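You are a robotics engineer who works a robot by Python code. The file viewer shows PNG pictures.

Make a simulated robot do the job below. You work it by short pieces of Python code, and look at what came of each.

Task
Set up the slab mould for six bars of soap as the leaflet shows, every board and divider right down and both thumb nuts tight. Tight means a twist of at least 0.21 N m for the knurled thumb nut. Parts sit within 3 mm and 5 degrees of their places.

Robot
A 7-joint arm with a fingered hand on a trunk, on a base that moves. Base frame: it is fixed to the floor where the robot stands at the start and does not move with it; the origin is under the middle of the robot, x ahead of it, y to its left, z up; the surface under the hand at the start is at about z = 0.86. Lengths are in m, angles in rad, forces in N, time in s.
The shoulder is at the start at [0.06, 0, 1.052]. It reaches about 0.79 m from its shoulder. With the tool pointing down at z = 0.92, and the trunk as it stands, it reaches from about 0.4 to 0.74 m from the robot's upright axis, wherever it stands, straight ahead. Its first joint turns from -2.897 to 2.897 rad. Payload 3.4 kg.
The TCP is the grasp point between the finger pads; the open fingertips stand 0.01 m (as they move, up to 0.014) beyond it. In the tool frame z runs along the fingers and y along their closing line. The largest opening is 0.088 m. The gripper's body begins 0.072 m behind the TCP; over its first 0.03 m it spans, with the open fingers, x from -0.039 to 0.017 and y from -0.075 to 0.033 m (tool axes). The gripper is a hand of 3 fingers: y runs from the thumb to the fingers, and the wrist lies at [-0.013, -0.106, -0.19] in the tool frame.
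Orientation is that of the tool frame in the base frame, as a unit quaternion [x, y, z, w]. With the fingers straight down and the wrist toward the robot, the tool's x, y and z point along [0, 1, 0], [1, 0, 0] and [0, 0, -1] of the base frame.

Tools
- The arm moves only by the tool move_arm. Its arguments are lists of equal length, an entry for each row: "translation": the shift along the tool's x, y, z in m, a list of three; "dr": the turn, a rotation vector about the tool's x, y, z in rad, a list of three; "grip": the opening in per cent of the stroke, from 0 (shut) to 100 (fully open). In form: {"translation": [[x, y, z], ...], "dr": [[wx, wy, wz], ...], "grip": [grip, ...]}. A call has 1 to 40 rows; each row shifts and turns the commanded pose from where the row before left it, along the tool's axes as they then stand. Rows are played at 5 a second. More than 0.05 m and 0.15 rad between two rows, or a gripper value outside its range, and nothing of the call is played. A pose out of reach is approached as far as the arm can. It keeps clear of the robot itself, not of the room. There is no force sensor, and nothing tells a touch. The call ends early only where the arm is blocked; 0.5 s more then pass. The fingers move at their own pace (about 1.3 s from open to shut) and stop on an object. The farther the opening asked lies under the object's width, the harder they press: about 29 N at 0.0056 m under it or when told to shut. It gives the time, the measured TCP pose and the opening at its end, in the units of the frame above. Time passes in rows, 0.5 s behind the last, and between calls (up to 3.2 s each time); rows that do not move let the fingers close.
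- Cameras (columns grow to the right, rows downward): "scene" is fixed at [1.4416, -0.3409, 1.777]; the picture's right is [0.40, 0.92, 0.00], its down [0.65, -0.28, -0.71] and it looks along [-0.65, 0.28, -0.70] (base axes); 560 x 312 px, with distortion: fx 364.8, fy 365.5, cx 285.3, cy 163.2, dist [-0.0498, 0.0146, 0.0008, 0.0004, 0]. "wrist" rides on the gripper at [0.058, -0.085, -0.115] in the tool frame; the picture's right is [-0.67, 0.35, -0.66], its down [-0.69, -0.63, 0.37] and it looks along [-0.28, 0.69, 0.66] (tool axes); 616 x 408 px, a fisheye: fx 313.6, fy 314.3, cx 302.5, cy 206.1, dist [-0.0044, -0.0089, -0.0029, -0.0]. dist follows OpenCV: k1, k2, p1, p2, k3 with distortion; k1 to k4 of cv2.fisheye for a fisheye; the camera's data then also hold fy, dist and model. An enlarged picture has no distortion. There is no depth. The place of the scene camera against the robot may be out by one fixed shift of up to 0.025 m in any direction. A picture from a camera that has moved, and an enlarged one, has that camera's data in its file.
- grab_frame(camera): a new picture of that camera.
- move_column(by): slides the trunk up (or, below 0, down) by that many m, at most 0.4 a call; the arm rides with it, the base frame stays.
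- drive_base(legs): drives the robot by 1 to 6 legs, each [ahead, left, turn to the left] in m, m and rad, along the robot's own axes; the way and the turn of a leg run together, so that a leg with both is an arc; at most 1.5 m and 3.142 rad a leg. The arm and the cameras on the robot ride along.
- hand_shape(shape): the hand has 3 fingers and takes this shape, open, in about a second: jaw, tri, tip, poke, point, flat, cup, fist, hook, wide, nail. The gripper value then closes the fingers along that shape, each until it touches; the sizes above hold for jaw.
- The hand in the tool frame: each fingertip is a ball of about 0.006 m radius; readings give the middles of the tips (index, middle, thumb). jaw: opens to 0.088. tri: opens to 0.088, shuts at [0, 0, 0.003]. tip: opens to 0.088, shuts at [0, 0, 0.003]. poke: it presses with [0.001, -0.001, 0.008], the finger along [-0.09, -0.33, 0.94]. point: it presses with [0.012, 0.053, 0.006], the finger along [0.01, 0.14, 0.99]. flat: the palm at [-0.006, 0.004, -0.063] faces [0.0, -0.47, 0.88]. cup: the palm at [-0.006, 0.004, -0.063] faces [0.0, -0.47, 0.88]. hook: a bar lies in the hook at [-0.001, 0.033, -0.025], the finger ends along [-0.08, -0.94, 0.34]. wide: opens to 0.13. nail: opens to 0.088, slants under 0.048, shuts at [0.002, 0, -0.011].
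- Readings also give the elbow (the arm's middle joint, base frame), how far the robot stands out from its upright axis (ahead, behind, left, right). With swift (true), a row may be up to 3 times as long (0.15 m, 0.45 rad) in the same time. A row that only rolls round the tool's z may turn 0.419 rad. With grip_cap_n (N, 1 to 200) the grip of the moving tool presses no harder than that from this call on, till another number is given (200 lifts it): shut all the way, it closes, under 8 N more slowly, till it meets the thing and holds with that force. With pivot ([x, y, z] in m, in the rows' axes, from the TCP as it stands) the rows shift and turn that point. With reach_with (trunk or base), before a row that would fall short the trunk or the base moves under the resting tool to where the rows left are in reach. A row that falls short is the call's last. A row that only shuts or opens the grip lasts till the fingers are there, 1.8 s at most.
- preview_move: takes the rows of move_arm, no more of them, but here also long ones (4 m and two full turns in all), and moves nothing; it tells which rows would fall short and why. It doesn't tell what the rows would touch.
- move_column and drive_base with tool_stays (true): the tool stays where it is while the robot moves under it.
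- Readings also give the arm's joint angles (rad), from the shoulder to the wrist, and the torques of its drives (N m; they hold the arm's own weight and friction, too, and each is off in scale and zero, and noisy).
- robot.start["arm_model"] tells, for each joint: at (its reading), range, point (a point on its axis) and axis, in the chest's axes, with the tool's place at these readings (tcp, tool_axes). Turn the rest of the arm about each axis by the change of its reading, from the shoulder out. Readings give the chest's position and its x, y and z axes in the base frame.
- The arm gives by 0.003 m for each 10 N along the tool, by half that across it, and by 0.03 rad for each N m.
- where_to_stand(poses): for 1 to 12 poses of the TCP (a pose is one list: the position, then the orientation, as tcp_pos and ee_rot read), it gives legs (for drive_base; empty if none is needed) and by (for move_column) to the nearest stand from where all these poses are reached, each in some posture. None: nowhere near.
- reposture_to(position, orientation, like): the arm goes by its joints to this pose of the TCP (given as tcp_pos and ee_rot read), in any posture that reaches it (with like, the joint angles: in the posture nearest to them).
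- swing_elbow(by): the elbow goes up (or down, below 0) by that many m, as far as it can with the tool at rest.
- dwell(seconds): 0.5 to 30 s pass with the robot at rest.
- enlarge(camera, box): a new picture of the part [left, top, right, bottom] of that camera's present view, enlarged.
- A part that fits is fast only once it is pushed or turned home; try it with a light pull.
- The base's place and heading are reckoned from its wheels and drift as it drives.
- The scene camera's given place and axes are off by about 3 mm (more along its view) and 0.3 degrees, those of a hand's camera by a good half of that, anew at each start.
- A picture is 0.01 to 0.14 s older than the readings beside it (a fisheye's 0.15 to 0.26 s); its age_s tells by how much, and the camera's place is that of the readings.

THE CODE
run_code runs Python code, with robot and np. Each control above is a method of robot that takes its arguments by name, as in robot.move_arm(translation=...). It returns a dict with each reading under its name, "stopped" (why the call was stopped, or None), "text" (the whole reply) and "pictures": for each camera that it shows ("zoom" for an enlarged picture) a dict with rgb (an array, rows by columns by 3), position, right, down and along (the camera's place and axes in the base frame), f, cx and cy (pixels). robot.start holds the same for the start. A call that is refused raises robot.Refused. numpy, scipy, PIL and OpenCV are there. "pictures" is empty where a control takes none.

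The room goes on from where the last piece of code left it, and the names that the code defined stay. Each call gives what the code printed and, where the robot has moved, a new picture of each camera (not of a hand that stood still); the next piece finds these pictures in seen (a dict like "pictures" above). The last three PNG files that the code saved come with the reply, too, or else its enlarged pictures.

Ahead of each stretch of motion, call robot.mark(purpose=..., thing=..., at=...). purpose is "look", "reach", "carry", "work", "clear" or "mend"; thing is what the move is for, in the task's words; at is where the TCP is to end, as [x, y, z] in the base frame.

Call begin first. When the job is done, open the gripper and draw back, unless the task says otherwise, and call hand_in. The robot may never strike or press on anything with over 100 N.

Request:
begin()

```text
The code runs in /workdir/runs/start0.
time: 0.0
tcp_pos: [0.2986, 0.3356, 1.1136]
ee_rot: [0.707, 0.707, 0.0, 0.001]
finger_gap: 0.0877
shape: jaw
fingertips: [[0.0052, 0.0487, 0.0015], [-0.0086, 0.0502, 0.0031], [0.0007, -0.0503, 0.0004]]
joint angles: [-1.175, 0.007, 0.002, 1.7, -0.632, 1.225, 1.332]
joint torques: [-0.18, -5.91, -0.04, -4.92, -0.5, -0.18, 0.07]
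elbow: [0.0745, 0.0314, 1.3125]
trunk travel left (down, up): [-0.525, 0.065]
robot x, y, heading: [-0.0037, -0.0012, 0.003]
stands out: [0.363, 0.245, 0.413, 0.236]
chest position: [0.0006, 0.0012, 1.0524]
chest axes: [[1.0, 0.0, 0.0007], [0.0, 1.0, -0.001], [-0.0007, 0.001, 1.0]]
at 0 s; pictures: scene, wrist
```

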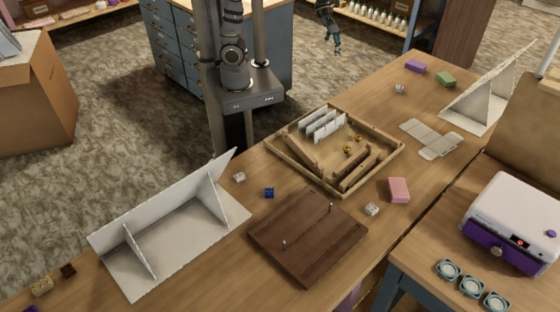

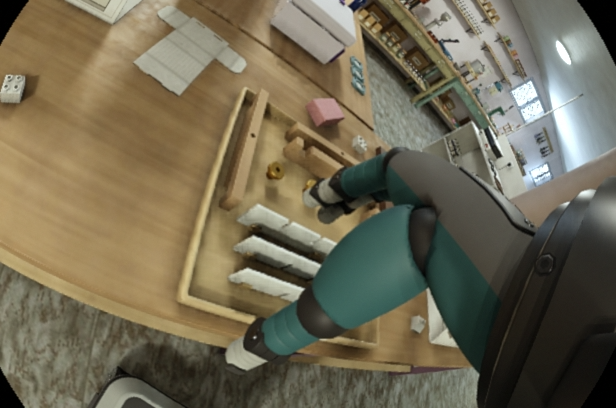

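```python
print(robot.start.keys())
for k,v in robot.start.items():
    if k not in ('pictures','text'): print(k, v)
for c,p in robot.start['pictures'].items():
    print(c, {k:(v if k!='rgb' else v.shape) for k,v in p.items()})
from PIL import Image
def save(p,name):
    Image.fromarray(p['rgb']).save(name)
r=robot.enlarge(camera='scene', box=[255,95,415,205]); print(r['text'])
z1=r['pictures']['zoom']; save(z1,'z1.png')
print({k:(v if k!='rgb' else v.shape) for k,v in z1.items()})
r=robot.enlarge(camera='scene', box=[235,180,385,300])
z2=r['pictures']['zoom']; save(z2,'z2.png')
r=robot.enlarge(camera='scene', box=[390,30,560,170])
z3=r['pictures']['zoom']; save(z3,'z3.png')
```

```text
dict_keys(['stopped', 'text', 'time', 'tcp_pos', 'ee_rot', 'finger_gap', 'shape', 'fingertips', 'joint angles', 'joint torques', 'elbow', 'trunk travel left (down, up)', 'robot x, y, heading', 'stands out', 'chest position', 'chest axes', 'pictures', 'arm_model'])
stopped None
time 0.0
tcp_pos [0.2986, 0.3356, 1.1136]
ee_rot [0.707, 0.707, 0.0, 0.001]
finger_gap 0.0877
shape jaw
fingertips [[0.0052, 0.0487, 0.0015], [-0.0086, 0.0502, 0.0031], [0.0007, -0.0503, 0.0004]]
joint angles [-1.175, 0.007, 0.002, 1.7, -0.632, 1.225, 1.332]
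joint torques [-0.18, -5.91, -0.04, -4.92, -0.5, -0.18, 0.07]
elbow [0.0745, 0.0314, 1.3125]
trunk travel left (down, up) [-0.525, 0.065]
robot x, y, heading [-0.0037, -0.0012, 0.003]
stands out [0.363, 0.245, 0.413, 0.236]
chest position [0.0006, 0.0012, 1.0524]
chest axes [[1.0, 0.0, 0.0007], [0.0, 1.0, -0.001], [-0.0007, 0.001, 1.0]]
arm_model {'at': [-1.17443, 0.00698, 0.0014, 1.69995, -0.63111, 1.22609, 1.33169], 'range': [[-2.86234, 2.86234], [-1.46608, 2.05949], [-2.56563, 2.56563], [0.03491, 2.56563], [-2.86234, 2.86234], [-2.00713, 2.00713], [-3.00197, 3.00197]], 'point': [[0.0606, -0.0009, -0.1532], [0.0607, -0.0011, 0.0003], [0.061, -0.0006, 0.0784], [0.0748, 0.032, 0.2605], [0.1145, 0.1271, 0.281], [0.195, 0.3203, 0.2524], [0.2371, 0.3204, 0.1965]], 'axis': [[-0.0007, 0.001, -1.0], [-0.9225, 0.3861, 0.001], [0.0034, 0.0054, 1.0], [-0.923, 0.3848, 0.001], [0.3811, 0.9146, -0.1351], [-0.7764, 0.2373, -0.5838], [0.6011, 0.0009, -0.7991]], 'slides': [False, False, False, False, False, False, False], 'tcp': [0.3007, 0.3332, 0.0626], 'tool_axes': [[-0.0001, 1.0, 0.0011], [1.0, 0.0001, -0.0008], [-0.0008, 0.0011, -1.0]]}
scene {'position': array([ 1.4416, -0.3409,  1.777 ]), 'right': array([0.3969, 0.9179, 0.    ]), 'down': array([ 0.6468, -0.2797, -0.7095]), 'along': array([-0.6512,  0.2816, -0.7047]), 'f': 364.8, 'cx': 285.3, 'cy': 163.2, 'fy': 365.5, 'dist': array([-0.0498,  0.0146,  0.0008,  0.0004,  0.    ]), 'model': 'radial', 'age_s': 0.055, 'rgb': (312, 560, 3)}
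wrist {'position': array([0.2149, 0.3949, 1.2288]), 'right': array([ 0.3491, -0.669 ,  0.6563]), 'down': array([-0.6291, -0.6863, -0.3649]), 'along': array([ 0.6945, -0.2855, -0.6605]), 'f': 313.6, 'cx': 302.5, 'cy': 206.1, 'fy': 314.3, 'dist': array([-0.0044, -0.0089, -0.0029, -0.    ]), 'model': 'fisheye', 'age_s': 0.212, 'rgb': (408, 616, 3)}
2.82 times; it has an f, cx and cy of its own
{'position': array([ 1.4416, -0.3409,  1.777 ]), 'right': array([0.3969, 0.9179, 0.    ]), 'down': array([ 0.6468, -0.2797, -0.7095]), 'along': array([-0.6512,  0.2816, -0.7047]), 'f': 1028.5, 'cx': 138.5, 'cy': 193.5, 'age_s': 0.055, 'rgb': (312, 560, 3)}
at 0 s; pictures: z1.png, z2.png, z3.png
```

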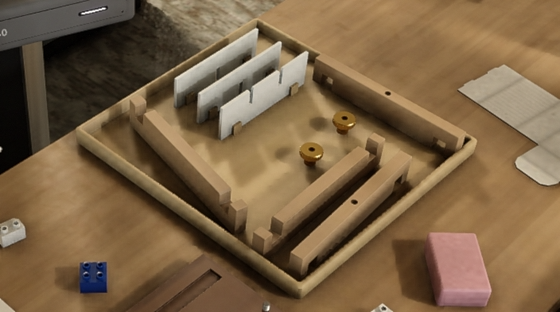

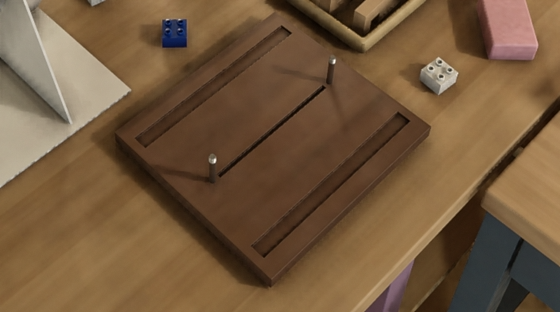

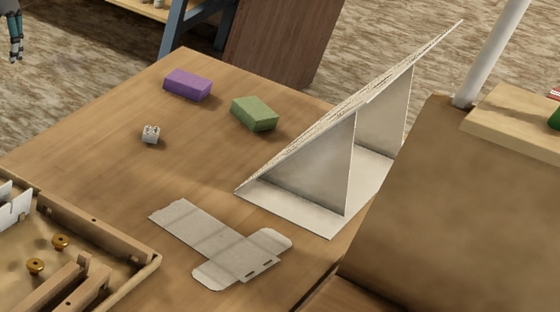

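```python
r=robot.enlarge(camera='wrist', box=[0,0,220,146]); save(r['pictures']['zoom'],'z1.png')
r=robot.enlarge(camera='wrist', box=[160,70,440,350]); save(r['pictures']['zoom'],'z2.png'); wz=r['pictures']['zoom']
print({k:(v if k!='rgb' else v.shape) for k,v in wz.items()})
r=robot.enlarge(camera='scene', box=[60,130,280,312]); save(r['pictures']['zoom'],'z3.png')
```

```text
{'position': array([0.2149, 0.3949, 1.2288]), 'right': array([ 0.3491, -0.669 ,  0.6563]), 'down': array([-0.6291, -0.6863, -0.3649]), 'along': array([ 0.6945, -0.2855, -0.6605]), 'f': 590.5, 'cx': 314.3, 'cy': 297.8, 'age_s': 0.212, 'rgb': (616, 616, 3)}
at 0 s; pictures: z1.png, z2.png, z3.png
```

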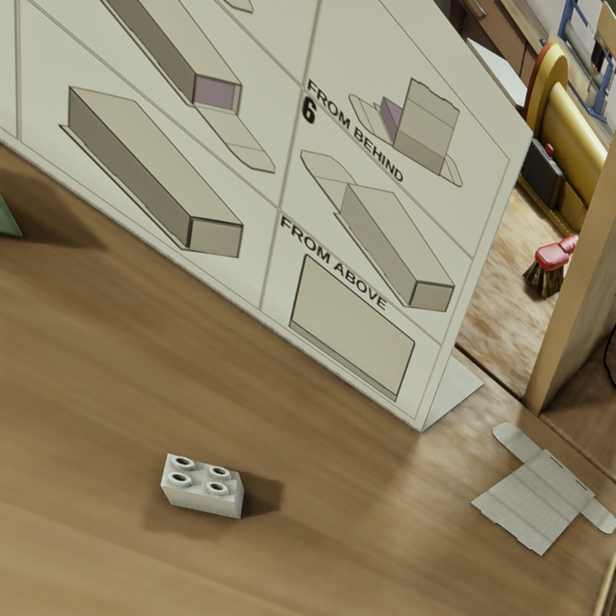

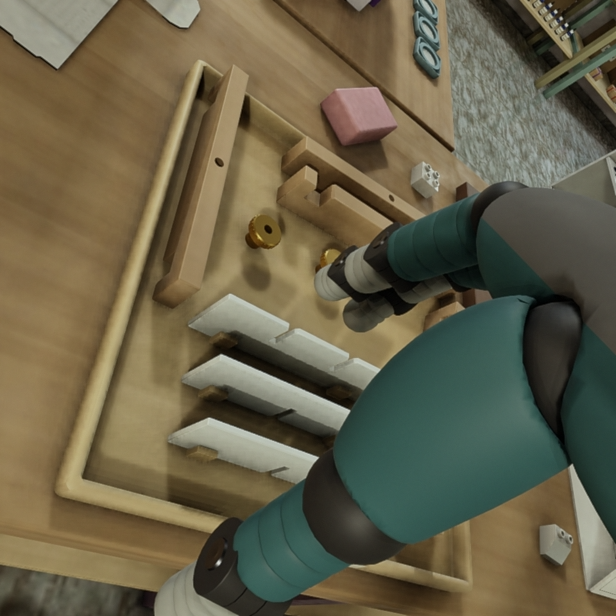

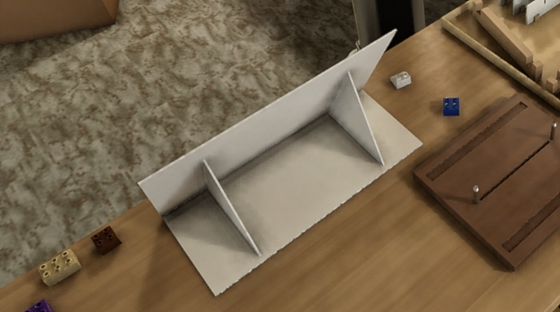

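```python
import cv2
from scipy.spatial.transform import Rotation as Rot
np.set_printoptions(precision=4, suppress=True, linewidth=160)
def ray(p,u,v):
    fy=p.get('fy',p['f'])
    K=np.array([[p['f'],0,p['cx']],[0,fy,p['cy']],[0,0,1.]])
    pt=np.array([[[u,v]]],float)
    if p.get('model')=='fisheye':
        x,y=cv2.fisheye.undistortPoints(pt,K,np.array(p['dist'],float))[0,0]
    elif p.get('model')=='radial':
        x,y=cv2.undistortPoints(pt,K,np.array(p['dist'],float))[0,0]
    else:
        x,y=(u-p['cx'])/p['f'],(v-p['cy'])/fy
    d=x*np.array(p['right'])+y*np.array(p['down'])+np.array(p['along'])
    return d/np.linalg.norm(d)
def bp(p,u,v,z):
    d=ray(p,u,v); o=np.array(p['position'])
    return o+d*(z-o[2])/d[2]
def proj(p,P):
    P=np.atleast_2d(P)-np.array(p['position'])
    c=np.stack([P@p['right'],P@p['down'],P@p['along']],1)
    fy=p.get('fy',p['f'])
    if p.get('model')=='fisheye':
        rr=np.hypot(c[:,0],c[:,1]); th=np.arctan2(rr,c[:,2]); k=p['dist']
        td=th*(1+k[0]*th**2+k[1]*th**4+k[2]*th**6+k[3]*th**8)
        x=c[:,0]/rr*td; y=c[:,1]/rr*td
    else:
        x=c[:,0]/c[:,2]; y=c[:,1]/c[:,2]
        if p.get('model')=='radial':
            k1,k2,p1,p2,k3=p['dist']; r2=x*x+y*y; s=1+k1*r2+k2*r2**2+k3*r2**3
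            x,y=x*s+2*p1*x*y+p2*(r2+2*x*x), y*s+p1*(r2+2*y*y)+2*p2*x*y
    return np.stack([x*p['f']+p['cx'],y*fy+p['cy']],1)
def tri(obs):
    A=np.zeros((3,3));b=np.zeros(3)
    for p,u,v in obs:
        d=ray(p,u,v);M=np.eye(3)-np.outer(d,d);A+=M;b+=M@np.array(p['position'])
    X=np.linalg.solve(A,b)
    return X,[float(np.linalg.norm(np.cross(X-np.array(p['position']),ray(p,u,v)))) for p,u,v in obs]
S0=robot.start['pictures']['scene']; W0=robot.start['pictures']['wrist']
z4=r['pictures']['zoom']
print('stand base', [bp(z4,*q,0.86) for q in [(163,218),(217,295),(423,146),(363,91)]])
print('stand top', [bp(z4,*q,1.02) for q in [(139,182),(397,30)]])
print('base', [bp(z2,*q,0.878) for q in [(117,132),(277,12),(431,124),(271,277)]])
print('tray', [bp(z1,*q,0.885) for q in [(78,130),(258,18),(476,143),(301,291)]])
print('nut', tri([(z1,344,118),(wz,268,229)]))
print('hole', tri([(z1,388,93),(wz,219,162)]))
print('hole', tri([(z1,354,201),(wz,391,198)]))
print('tray c', tri([(z1,258,19),(wz,66,487)]), tri([(z1,474,142),(wz,200,65)]))
```

```text
stand base [array([ 0.7369, -0.6128,  0.86  ]), array([ 0.9098, -0.5452,  0.86  ]), array([ 0.7691, -0.1612,  0.86  ]), array([ 0.592 , -0.2256,  0.86  ])]
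stand top [array([ 0.7836, -0.5938,  1.02  ]), array([ 0.619 , -0.1472,  1.02  ])]
base [array([ 0.8269, -0.198 ,  0.878 ]), array([0.7342, 0.0506, 0.878 ]), array([0.9599, 0.1374, 0.878 ]), array([ 1.0545, -0.1126,  0.878 ])]
tray [array([ 0.4773, -0.0104,  0.885 ]), array([0.3481, 0.3254, 0.885 ]), array([0.7056, 0.4535, 0.885 ]), array([0.8324, 0.1214, 0.885 ])]
nut (array([0.5957, 0.3188, 0.8862]), [0.0027904853018953404, 0.002790485301895279])
hole (array([0.591 , 0.3877, 0.9026]), [0.0025626514482292107, 0.0025626514482291005])
hole (array([0.7495, 0.2356, 0.9056]), [0.002667858612791935, 0.002667858612791926])
tray c (array([0.3347, 0.3256, 0.8752]), [0.006961750879662624, 0.0069617508796626605]) (array([0.6957, 0.4588, 0.876 ]), [0.0011957002054735967, 0.0011957002054737555])
at 0 s; pictures: none, as the robot has not moved
```

```python
def zoom(cam,box,name=None,up=2):
    r=robot.enlarge(camera=cam, box=[int(b) for b in box]); p=r['pictures']['zoom']
    if name:
        im=Image.fromarray(p['rgb']); im=im.resize((im.width*up,im.height*up),Image.LANCZOS); im.save(name)
    return p
za=zoom('scene',[275,125,368,177],'z1.png')
zb=zoom('scene',[305,140,398,195],'z2.png')
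zc=zoom('scene',[295,100,388,152],'z3.png')
```

```text
at 0 s; pictures: z1.png, z2.png, z3.png
```

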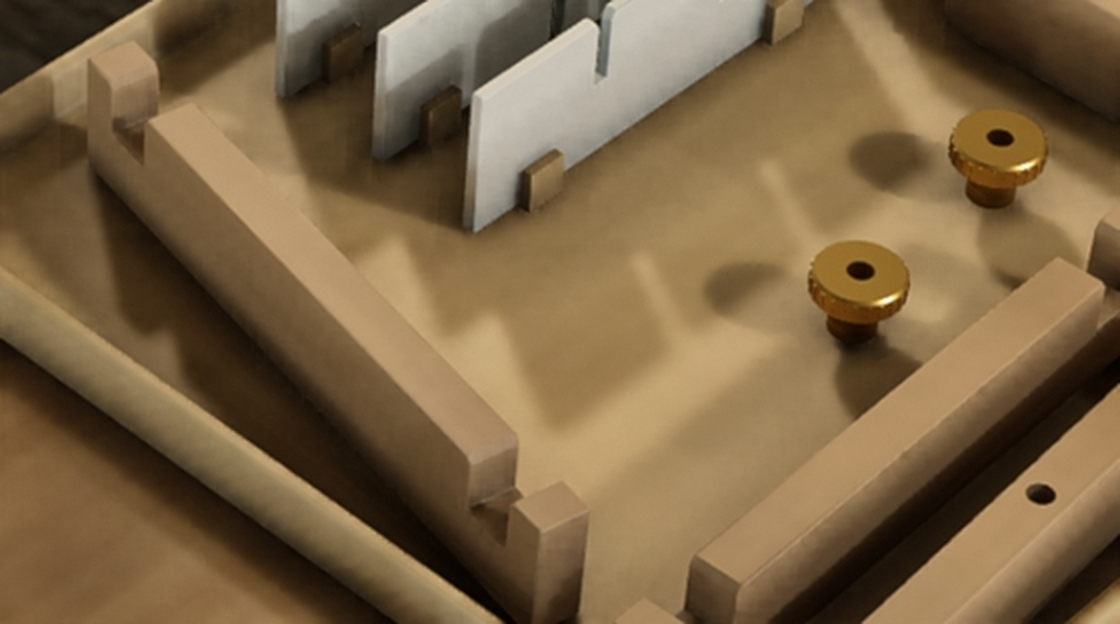

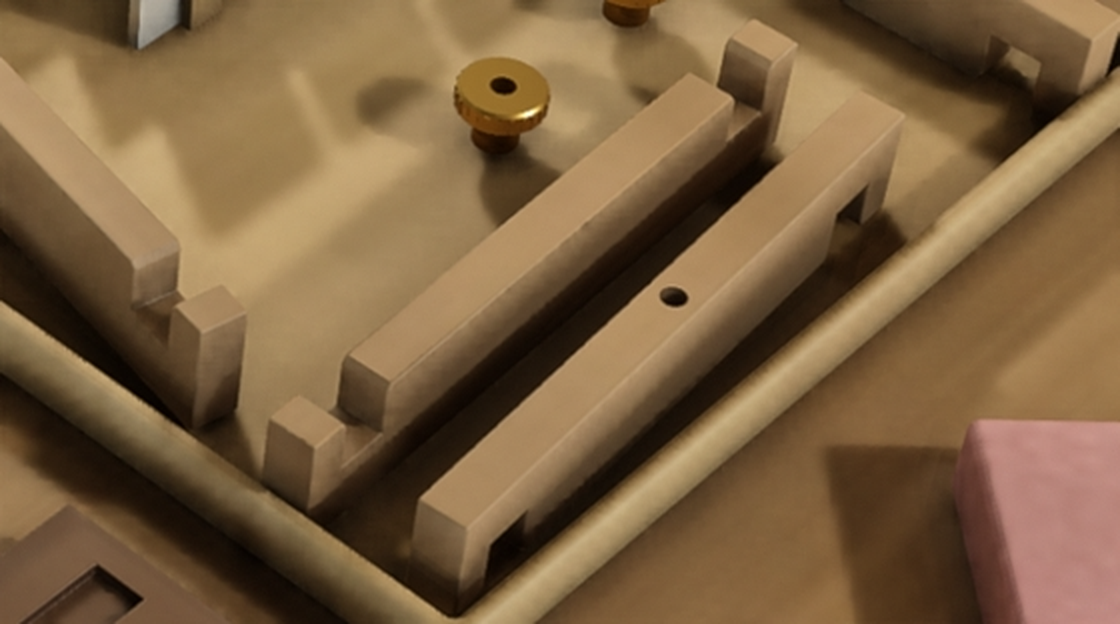

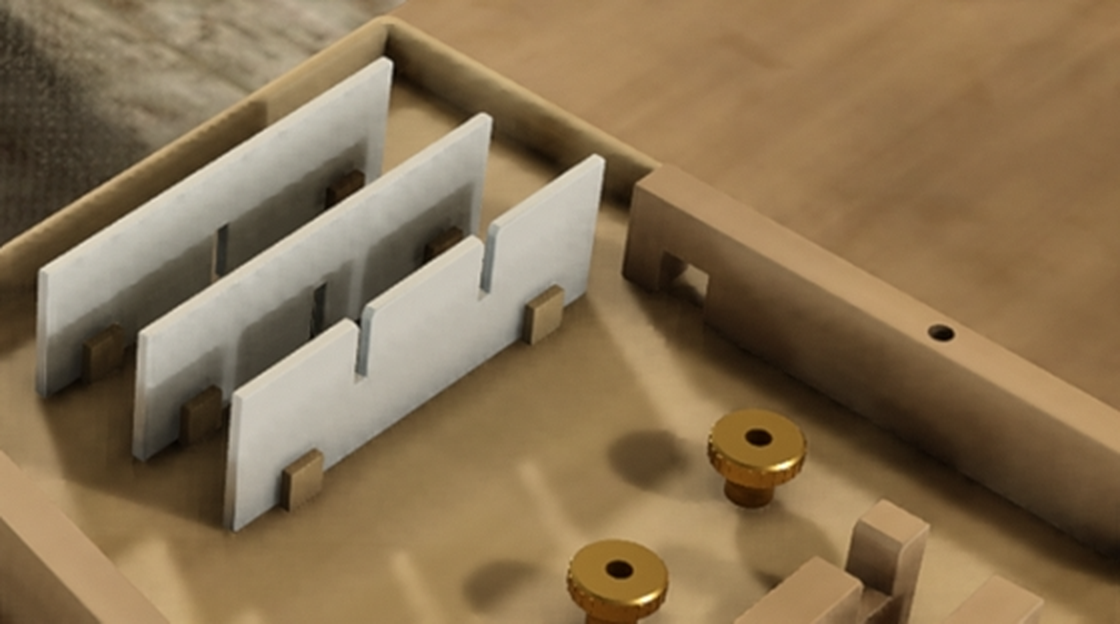

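```python
zr=zoom('scene',[120,0,400,200],'z1.png')
zs=zoom('wrist',[0,200,400,408],'z2.png')
zt=zoom('scene',[300,200,500,312],'z3.png')
print('edge',[bp(S0,*q,0.86) for q in [(0,301),(85,249),(250,150),(330,100),(413,48)]])
print('edge w',[bp(W0,*q,0.86) for q in [(0,252),(100,308),(200,338),(400,367)]])
print('far edge',[bp(S0,*q,0.86) for q in [(335,308),(390,250),(440,195)]])
```

```text
edge [array([ 0.7676, -0.8721,  0.86  ]), array([ 0.6874, -0.6532,  0.86  ]), array([ 0.4787, -0.067 ,  0.86  ]), array([0.3151, 0.3572, 0.86  ]), array([0.0676, 0.9919, 0.86  ])]
edge w [array([0.2199, 0.5156, 0.86  ]), array([0.2612, 0.3871, 0.86  ]), array([0.3099, 0.2698, 0.86  ]), array([ 0.474 , -0.1377,  0.86  ])]
far edge [array([ 1.1273, -0.0662,  0.86  ]), array([1.0407, 0.1624, 0.86  ]), array([0.9336, 0.4359, 0.86  ])]
at 0 s; pictures: z1.png, z2.png, z3.png
```

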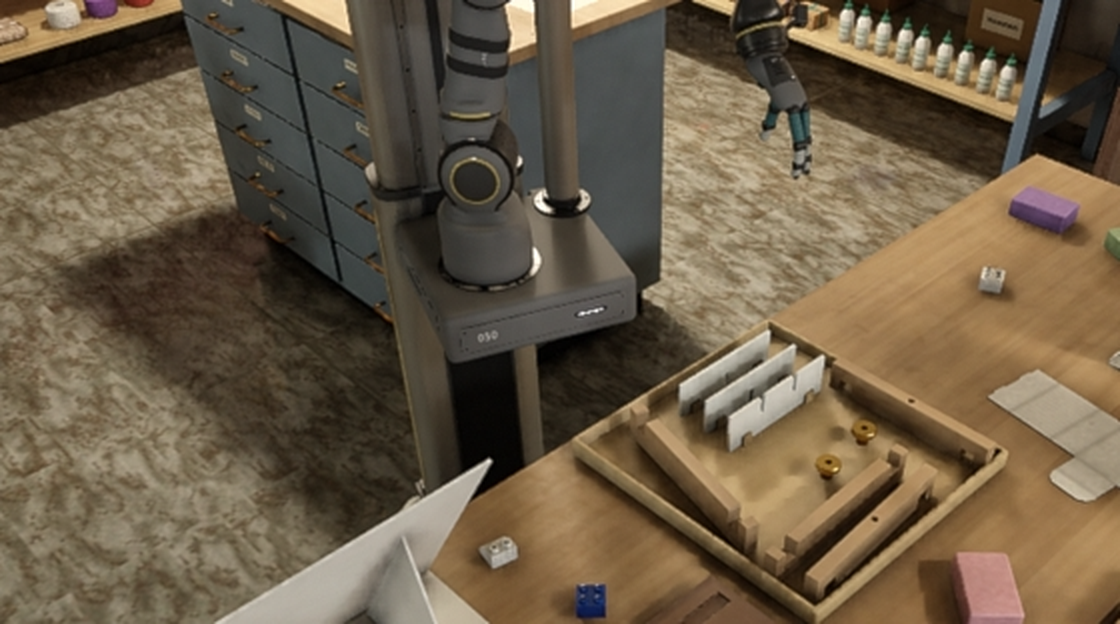

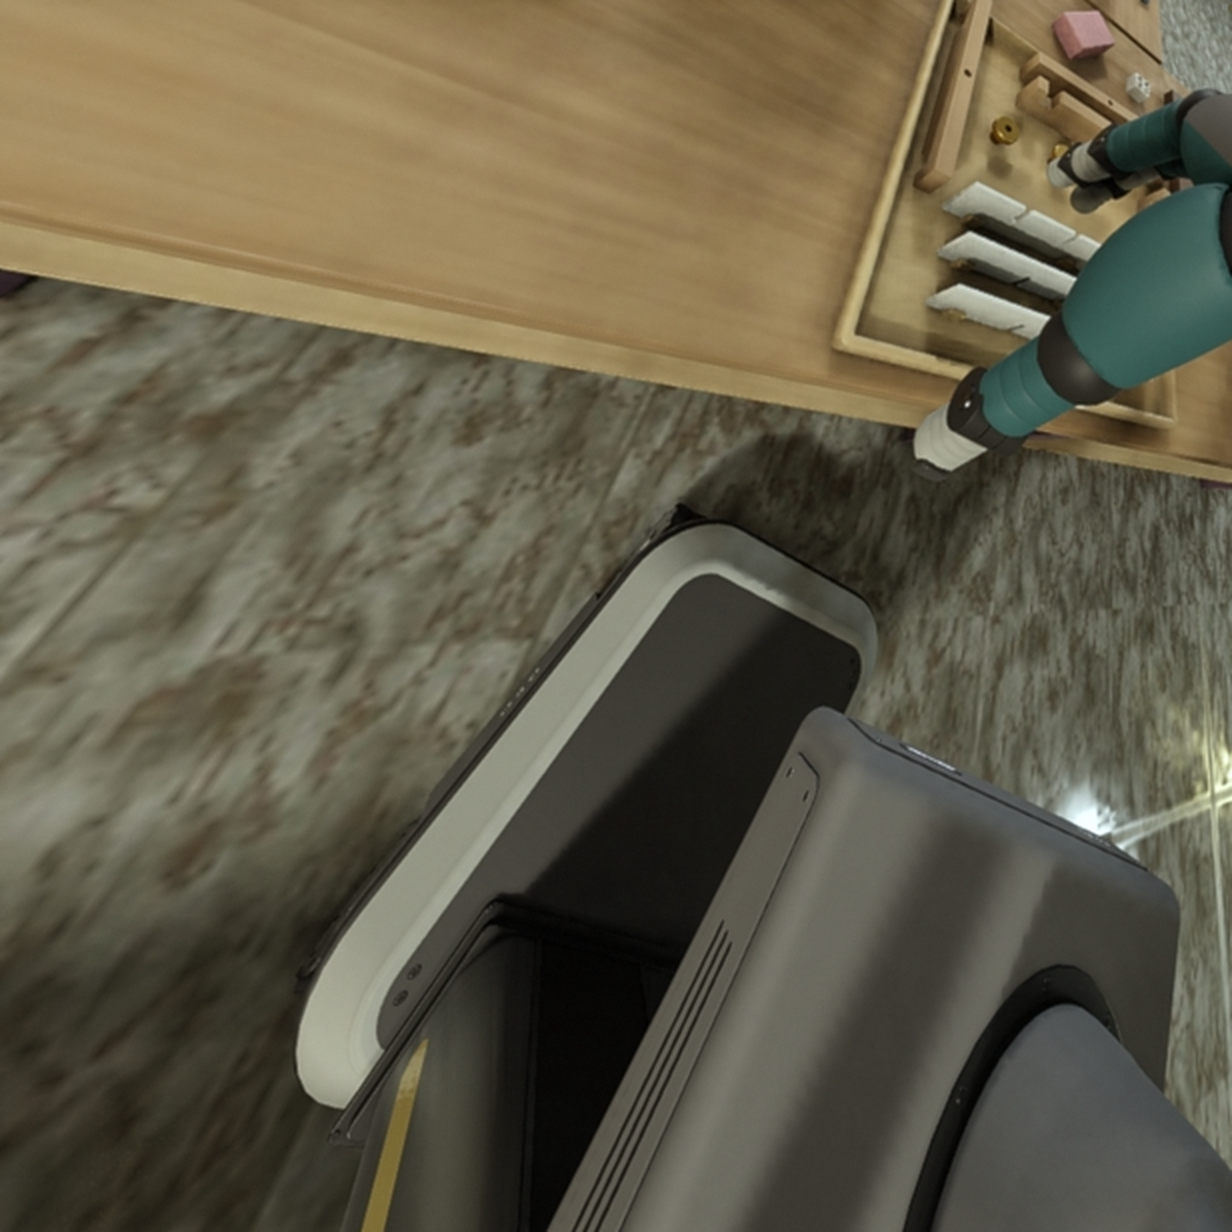

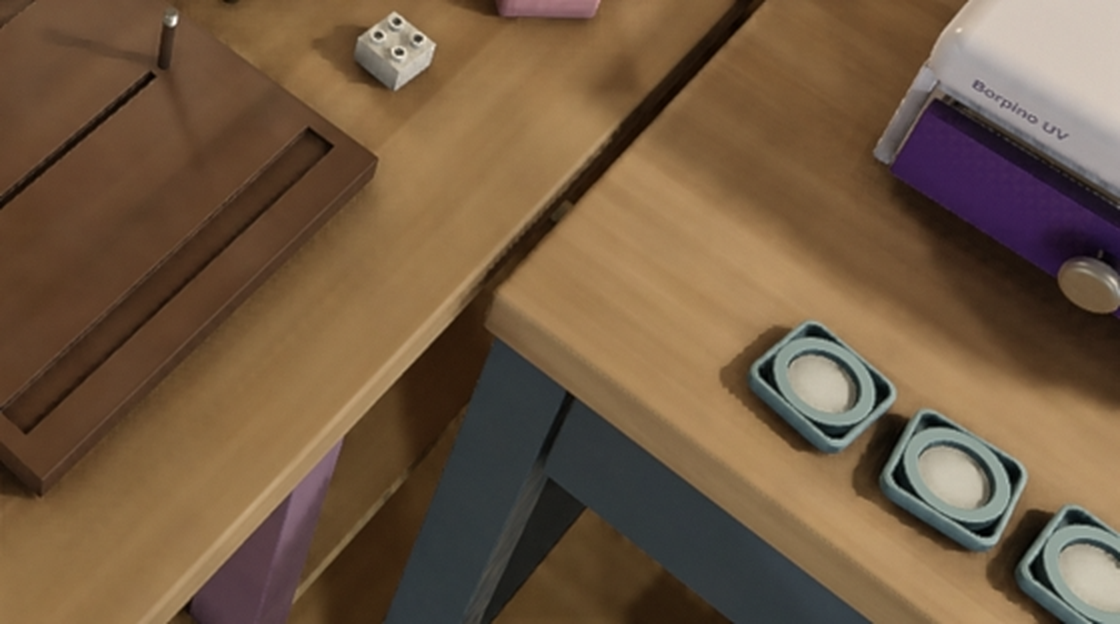

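```python
TH=0.365
U=np.array([np.cos(TH),np.sin(TH),0]);V=np.array([-np.sin(TH),np.cos(TH),0]);Z=np.array([0,0,1.])
uv=lambda P: np.array([P@U,P@V,P[2]])
for q in [(455,220),(610,243),(3,141)]:
    print(q,[uv(bp(zs,*q,z)) for z in (0,0.3,0.6,0.8)])
print('far leg',[uv(bp(zt,170,220,z)) for z in (0,0.3,0.6,0.8)],[uv(bp(zt,145,310,z)) for z in (0,0.3,0.6)])
print('chest',[bp(zr,*q,0.9) for q in [(225,162),(317,137)]], [bp(zs,*q,0.9) for q in [(415,365),(585,450)]])
print('basecorner',[bp(zs,*q,z) for q in [(360,262),(435,305),(155,540)] for z in (0.2,0.3)])
zz=zoom('wrist',[230,330,330,408],'z1.png',1)
zz2=zoom('wrist',[370,330,480,408],'z2.png',1)
for n,p,q,z in [('A',za,(165,150),0.905),('B',zb,(270,115),0.905),('C',zb,(337,148),0.905),('D',zc,(470,166),0.905),('n1',zc,(379,219),0.888),('n2',zc,(309,284),0.888),('d1',zc,(107,82),0.915),('d2',zc,(157,112),0.915),('L',zc,(210,137),0.915),('s1',z2,(213,181),0.878),('s2',z2,(331,84),0.878)]:
    print(n,uv(bp(p,*q,z)))
```

```text
(455, 220) [array([ 0.4455, -0.3287,  0.    ]), array([ 0.4201, -0.1771,  0.3   ]), array([ 0.3948, -0.0255,  0.6   ]), array([0.3779, 0.0755, 0.8   ])]
(610, 243) [array([ 0.4629, -1.6641,  0.    ]), array([ 0.4333, -1.1865,  0.3   ]), array([ 0.4037, -0.7089,  0.6   ]), array([ 0.384 , -0.3905,  0.8   ])]
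(3, 141) [array([ 0.4542,  0.8688, -0.    ]), array([0.4267, 0.728 , 0.3   ]), array([0.3993, 0.5873, 0.6   ]), array([0.381 , 0.4934, 0.8   ])]
far leg [array([0.8473, 0.0932, 0.    ]), array([ 0.9111, -0.0632,  0.3   ]), array([ 0.9748, -0.2196,  0.6   ]), array([ 1.0173, -0.3238,  0.8   ])] [array([ 0.9219, -0.0784,  0.    ]), array([ 0.9731, -0.2058,  0.3   ]), array([ 1.0242, -0.3332,  0.6   ])]
chest [array([ 0.2077, -0.0837,  0.9   ]), array([0.1946, 0.1891, 0.9   ])] [array([0.1755, 0.2122, 0.9   ]), array([ 0.1705, -0.0718,  0.9   ])]
basecorner [array([0.2331, 0.1555, 0.2   ]), array([0.2314, 0.1788, 0.3   ]), array([ 0.2322, -0.1479,  0.2   ]), array([ 0.2305, -0.0952,  0.3   ]), array([-0.2224,  0.1578,  0.2   ]), array([-0.1799,  0.1809,  0.3   ])]
A [ 0.5914 -0.1307  0.905 ]
B [ 0.7409 -0.0516  0.905 ]
C [ 0.7864 -0.0452  0.905 ]
D [0.6925 0.1509 0.905 ]
n1 [0.6735 0.0864 0.888 ]
n2 [0.6811 0.0077 0.888 ]
d1 [0.4821 0.041  0.915 ]
d2 [0.526  0.0407 0.915 ]
L [0.5665 0.0455 0.915 ]
s1 [ 0.8243 -0.4462  0.878 ]
s2 [ 0.8277 -0.2529  0.878 ]
at 0 s; pictures: z1.png, z2.png
```

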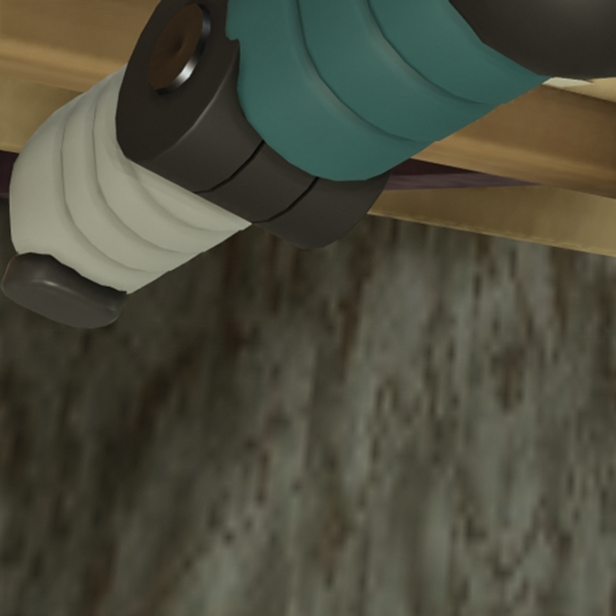

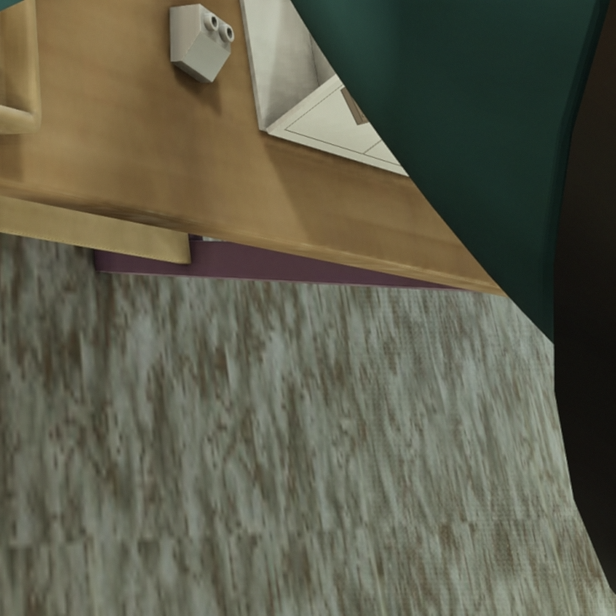

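```python
print('leg foot',uv(bp(zz2,97,270,0)), 'shelf', [uv(bp(zz2,189,264,z)) for z in (0.1,0.15,0.2)], [uv(bp(zz2,189,234,z)) for z in (0.15,0.2)])
print('mid leg',[uv(bp(zz,*q,z)) for q in [(2,200),(385,190),(530,183)] for z in (0,0.2,0.4)])
AM=robot.start['arm_model']
q0=np.array(AM['at']);PT=np.array(AM['point']);AX=np.array(AM['axis']);AX/=np.linalg.norm(AX,axis=1)[:,None]
RNG=np.array(AM['range']);T0p=np.array(AM['tcp']);T0R=Rot.from_matrix(np.array(AM['tool_axes']).T).as_matrix()
def fk(q,full=False):
    R=np.eye(3);t=np.zeros(3);ax=[];pt=[]
    for i in range(7):
        ax.append(R@AX[i]);pt.append(R@PT[i]+t)
        Ri=Rot.from_rotvec(AX[i]*(q[i]-q0[i])).as_matrix()
        t=t+R@(PT[i]-Ri@PT[i]);R=R@Ri
    p=R@T0p+t;Rt=R@T0R
    if full: return p,Rt,np.array(ax),np.array(pt)
    return p,Rt
def ik(p,R,q,it=150):
    q=np.array(q,float)
    for k in range(it):
        pp,RR,ax,pt=fk(q,True)
        e=np.r_[p-pp,0.3*Rot.from_matrix(R@RR.T).as_rotvec()]
        if np.linalg.norm(e)<1e-4:break
        J=np.vstack([np.cross(ax,pp-pt).T,0.3*ax.T])
        dq=J.T@np.linalg.solve(J@J.T+2e-4*np.eye(6),e)
        dq*=min(1,0.3/np.abs(dq).max())
        q=np.clip(q+dq,RNG[:,0]+0.03,RNG[:,1]-0.03)
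    return q,np.linalg.norm(e)
p,R,ax,pt=fk(np.zeros(7),True);print(pt,ax,p,R,sep='\n')
def Rtool(yaw,lx=0,ly=0):
    # yaw: heading of tool y in base frame, fingers down; lx, ly: leans about tool x, y
    y=np.array([np.cos(yaw),np.sin(yaw),0]);z=np.array([0,0,-1.]);x=np.cross(y,z)
    return np.stack([x,y,z],1)@Rot.from_rotvec([lx,0,0]).as_matrix()@Rot.from_rotvec([0,ly,0]).as_matrix()
W=lambda u,v,z: u*U+v*V+z*Z
def pose(P,R): return list(map(float,P))+list(map(float,Rot.from_matrix(R).as_quat()))
poses=[pose(W(0.915,-0.35,0.905),Rtool(TH)),pose(W(0.826,-0.446,0.91),Rtool(TH-np.pi/2)),pose(W(0.482,0.04,0.91),Rtool(TH)),pose(W(0.69,0.15,0.9),Rtool(TH+np.pi/2))]
for ps in (poses,poses[:1],poses[1:2]):
    try: print(robot.where_to_stand(poses=ps))
    except Exception as e: print(e)
```

```text
leg foot [ 0.4503 -1.5382  0.    ] shelf [array([ 0.4712, -1.6444,  0.1   ]), array([ 0.4654, -1.5587,  0.15  ]), array([ 0.4597, -1.4729,  0.2   ])] [array([ 0.5061, -1.5684,  0.15  ]), array([ 0.4985, -1.4822,  0.2   ])]
mid leg [array([ 0.4415, -0.3349,  0.    ]), array([ 0.4253, -0.2328,  0.2   ]), array([ 0.409 , -0.1308,  0.4   ]), array([ 0.4955, -0.6919,  0.    ]), array([ 0.4705, -0.5317,  0.2   ]), array([ 0.4454, -0.3716,  0.4   ]), array([ 0.524 , -0.8627,  0.    ]), array([ 0.4943, -0.6747,  0.2   ]), array([ 0.4647, -0.4867,  0.4   ])]
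[[ 0.0606 -0.0009 -0.1532]
 [ 0.0607 -0.0011  0.0003]
 [ 0.0608 -0.0011  0.0784]
 [ 0.0952 -0.0013  0.2607]
 [ 0.061  -0.0015  0.3601]
 [ 0.0612 -0.0016  0.5713]
 [ 0.0612 -0.0017  0.6413]]
[[-0.0007  0.001  -1.    ]
 [ 0.      1.      0.001 ]
 [ 0.0007 -0.001   1.    ]
 [ 0.      1.      0.001 ]
 [ 0.0007 -0.0009  1.    ]
 [ 0.      1.      0.0009]
 [ 0.0008 -0.0009  1.    ]]
[0.091  0.0108 0.7865]
[[-0.0001 -0.7982  0.6024]
 [ 1.     -0.0006 -0.0006]
 [ 0.0009  0.6024  0.7982]]
{'stopped': None, 'text': 'legs: None\nby: None', 'legs': None, 'by': None, 'pictures': {}}
{'stopped': None, 'text': 'legs: None\nby: None', 'legs': None, 'by': None, 'pictures': {}}
{'stopped': None, 'text': 'legs: None\nby: None', 'legs': None, 'by': None, 'pictures': {}}
at 0 s; pictures: scene, wrist
```

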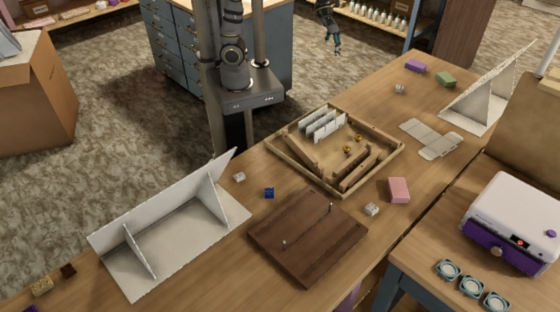

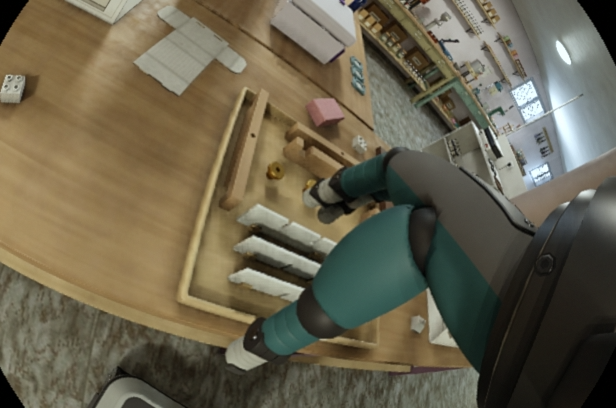

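```python
st=robot.start
def tips_world(rd):
    R=Rot.from_quat(rd['ee_rot']).as_matrix(); return np.array(rd['tcp_pos'])+np.array(rd['fingertips'])@R.T
zh=zoom('scene',[290,20,383,72],'z1.png')
print(tips_world(st)); print(proj(zh,tips_world(st))*2)
w1=zoom('wrist',[225,75,335,185],'z2.png')
w2=zoom('wrist',[125,0,255,110],'z3.png')
```

```text
[[0.3473 0.3408 1.1122]
 [0.3488 0.327  1.1106]
 [0.2483 0.3363 1.1131]]
[[549.21   365.3624]
 [513.159  380.3002]
 [393.98   234.2745]]
at 0 s; pictures: z1.png, z2.png, z3.png
```

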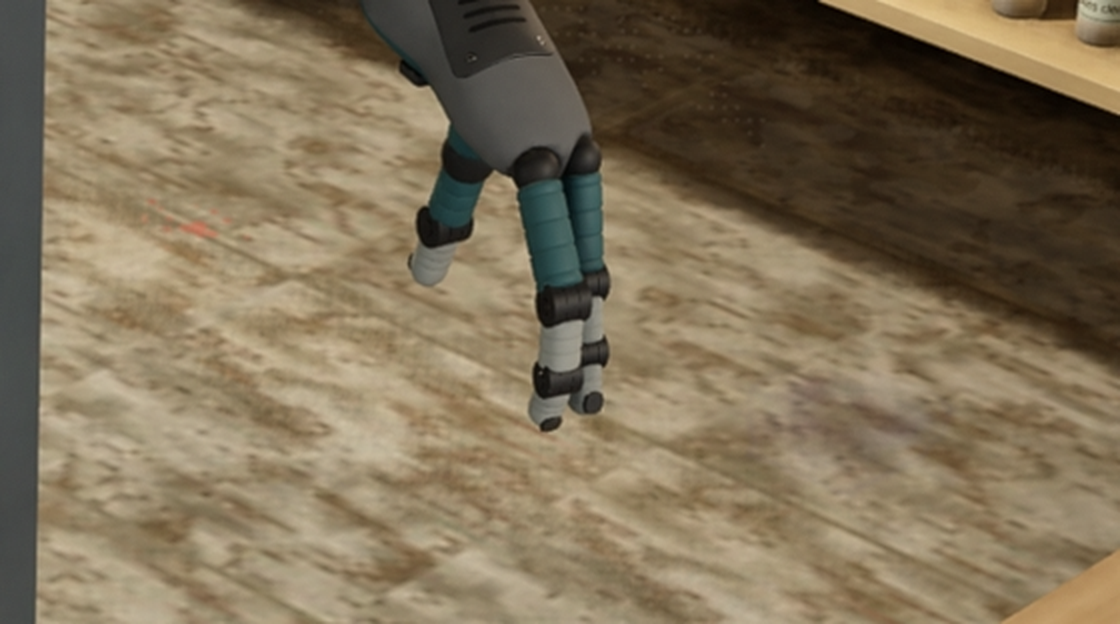

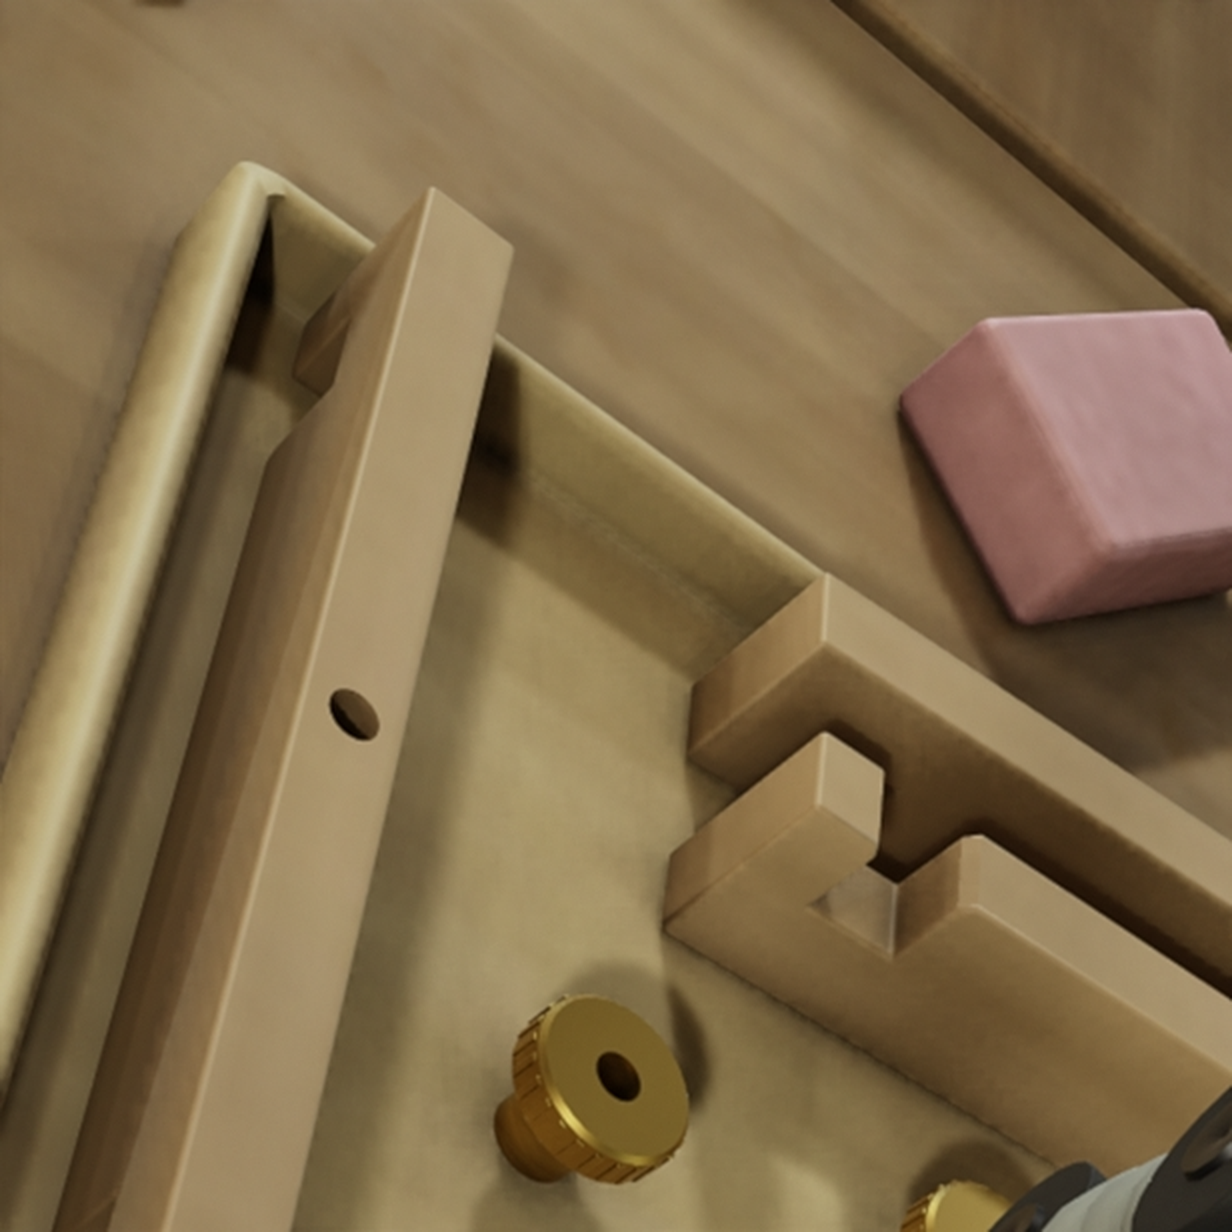

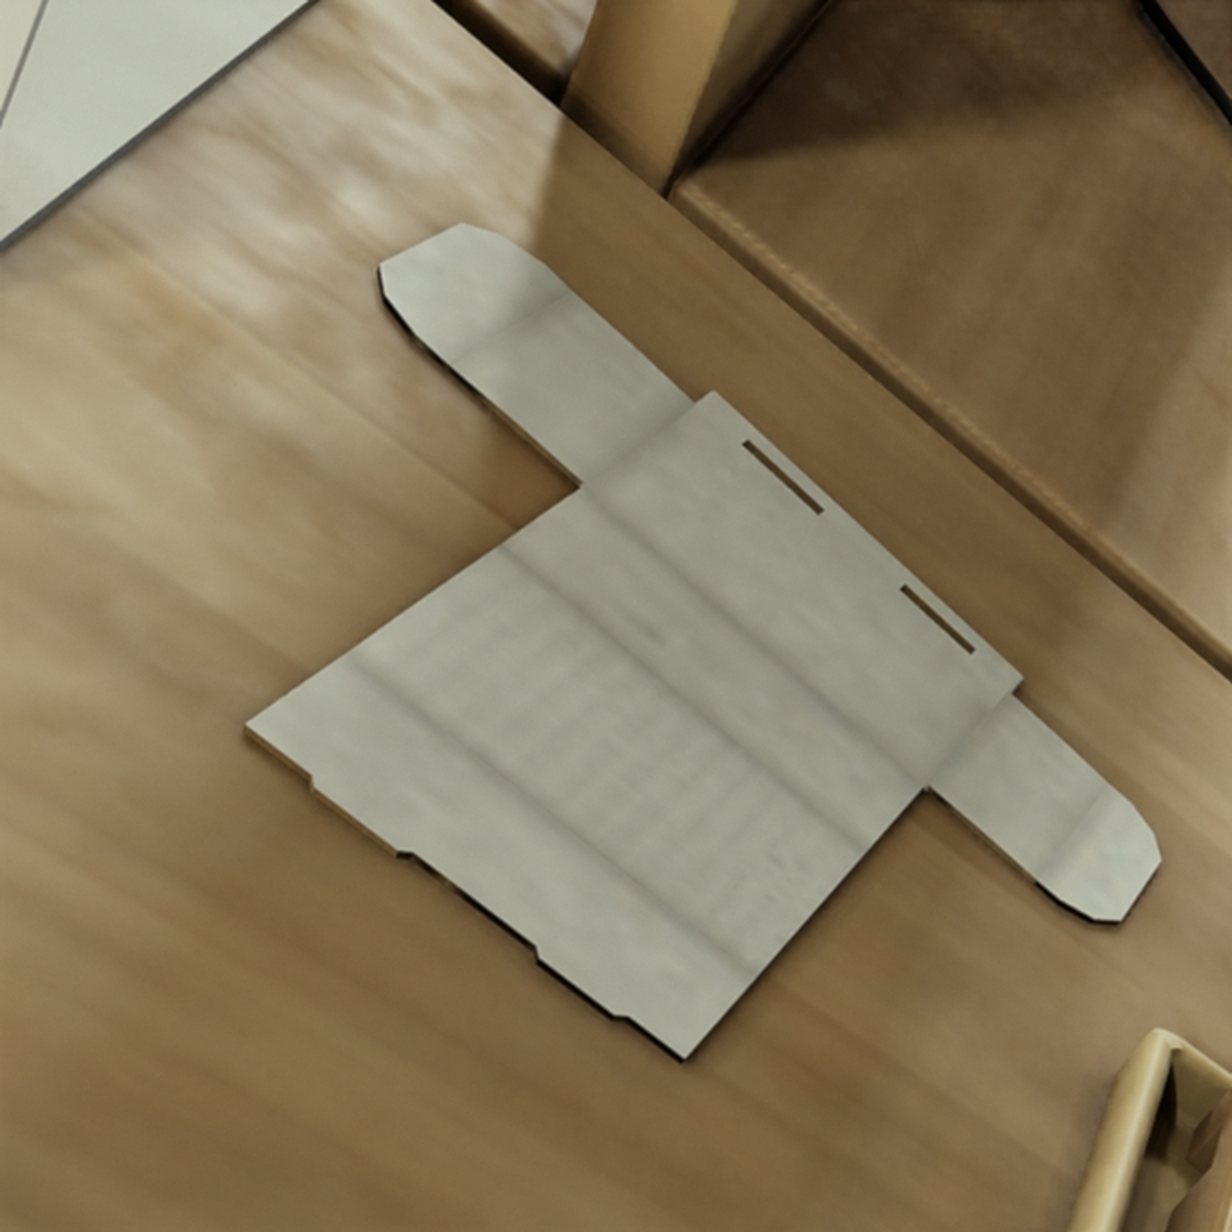

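```python
s1=zoom('scene',[385,112,478,164],'z1.png')
s2=zoom('scene',[330,115,423,167],'z2.png')
s3=zoom('scene',[340,170,433,222],'z3.png')
```

```text
at 0 s; pictures: z1.png, z2.png, z3.png
```

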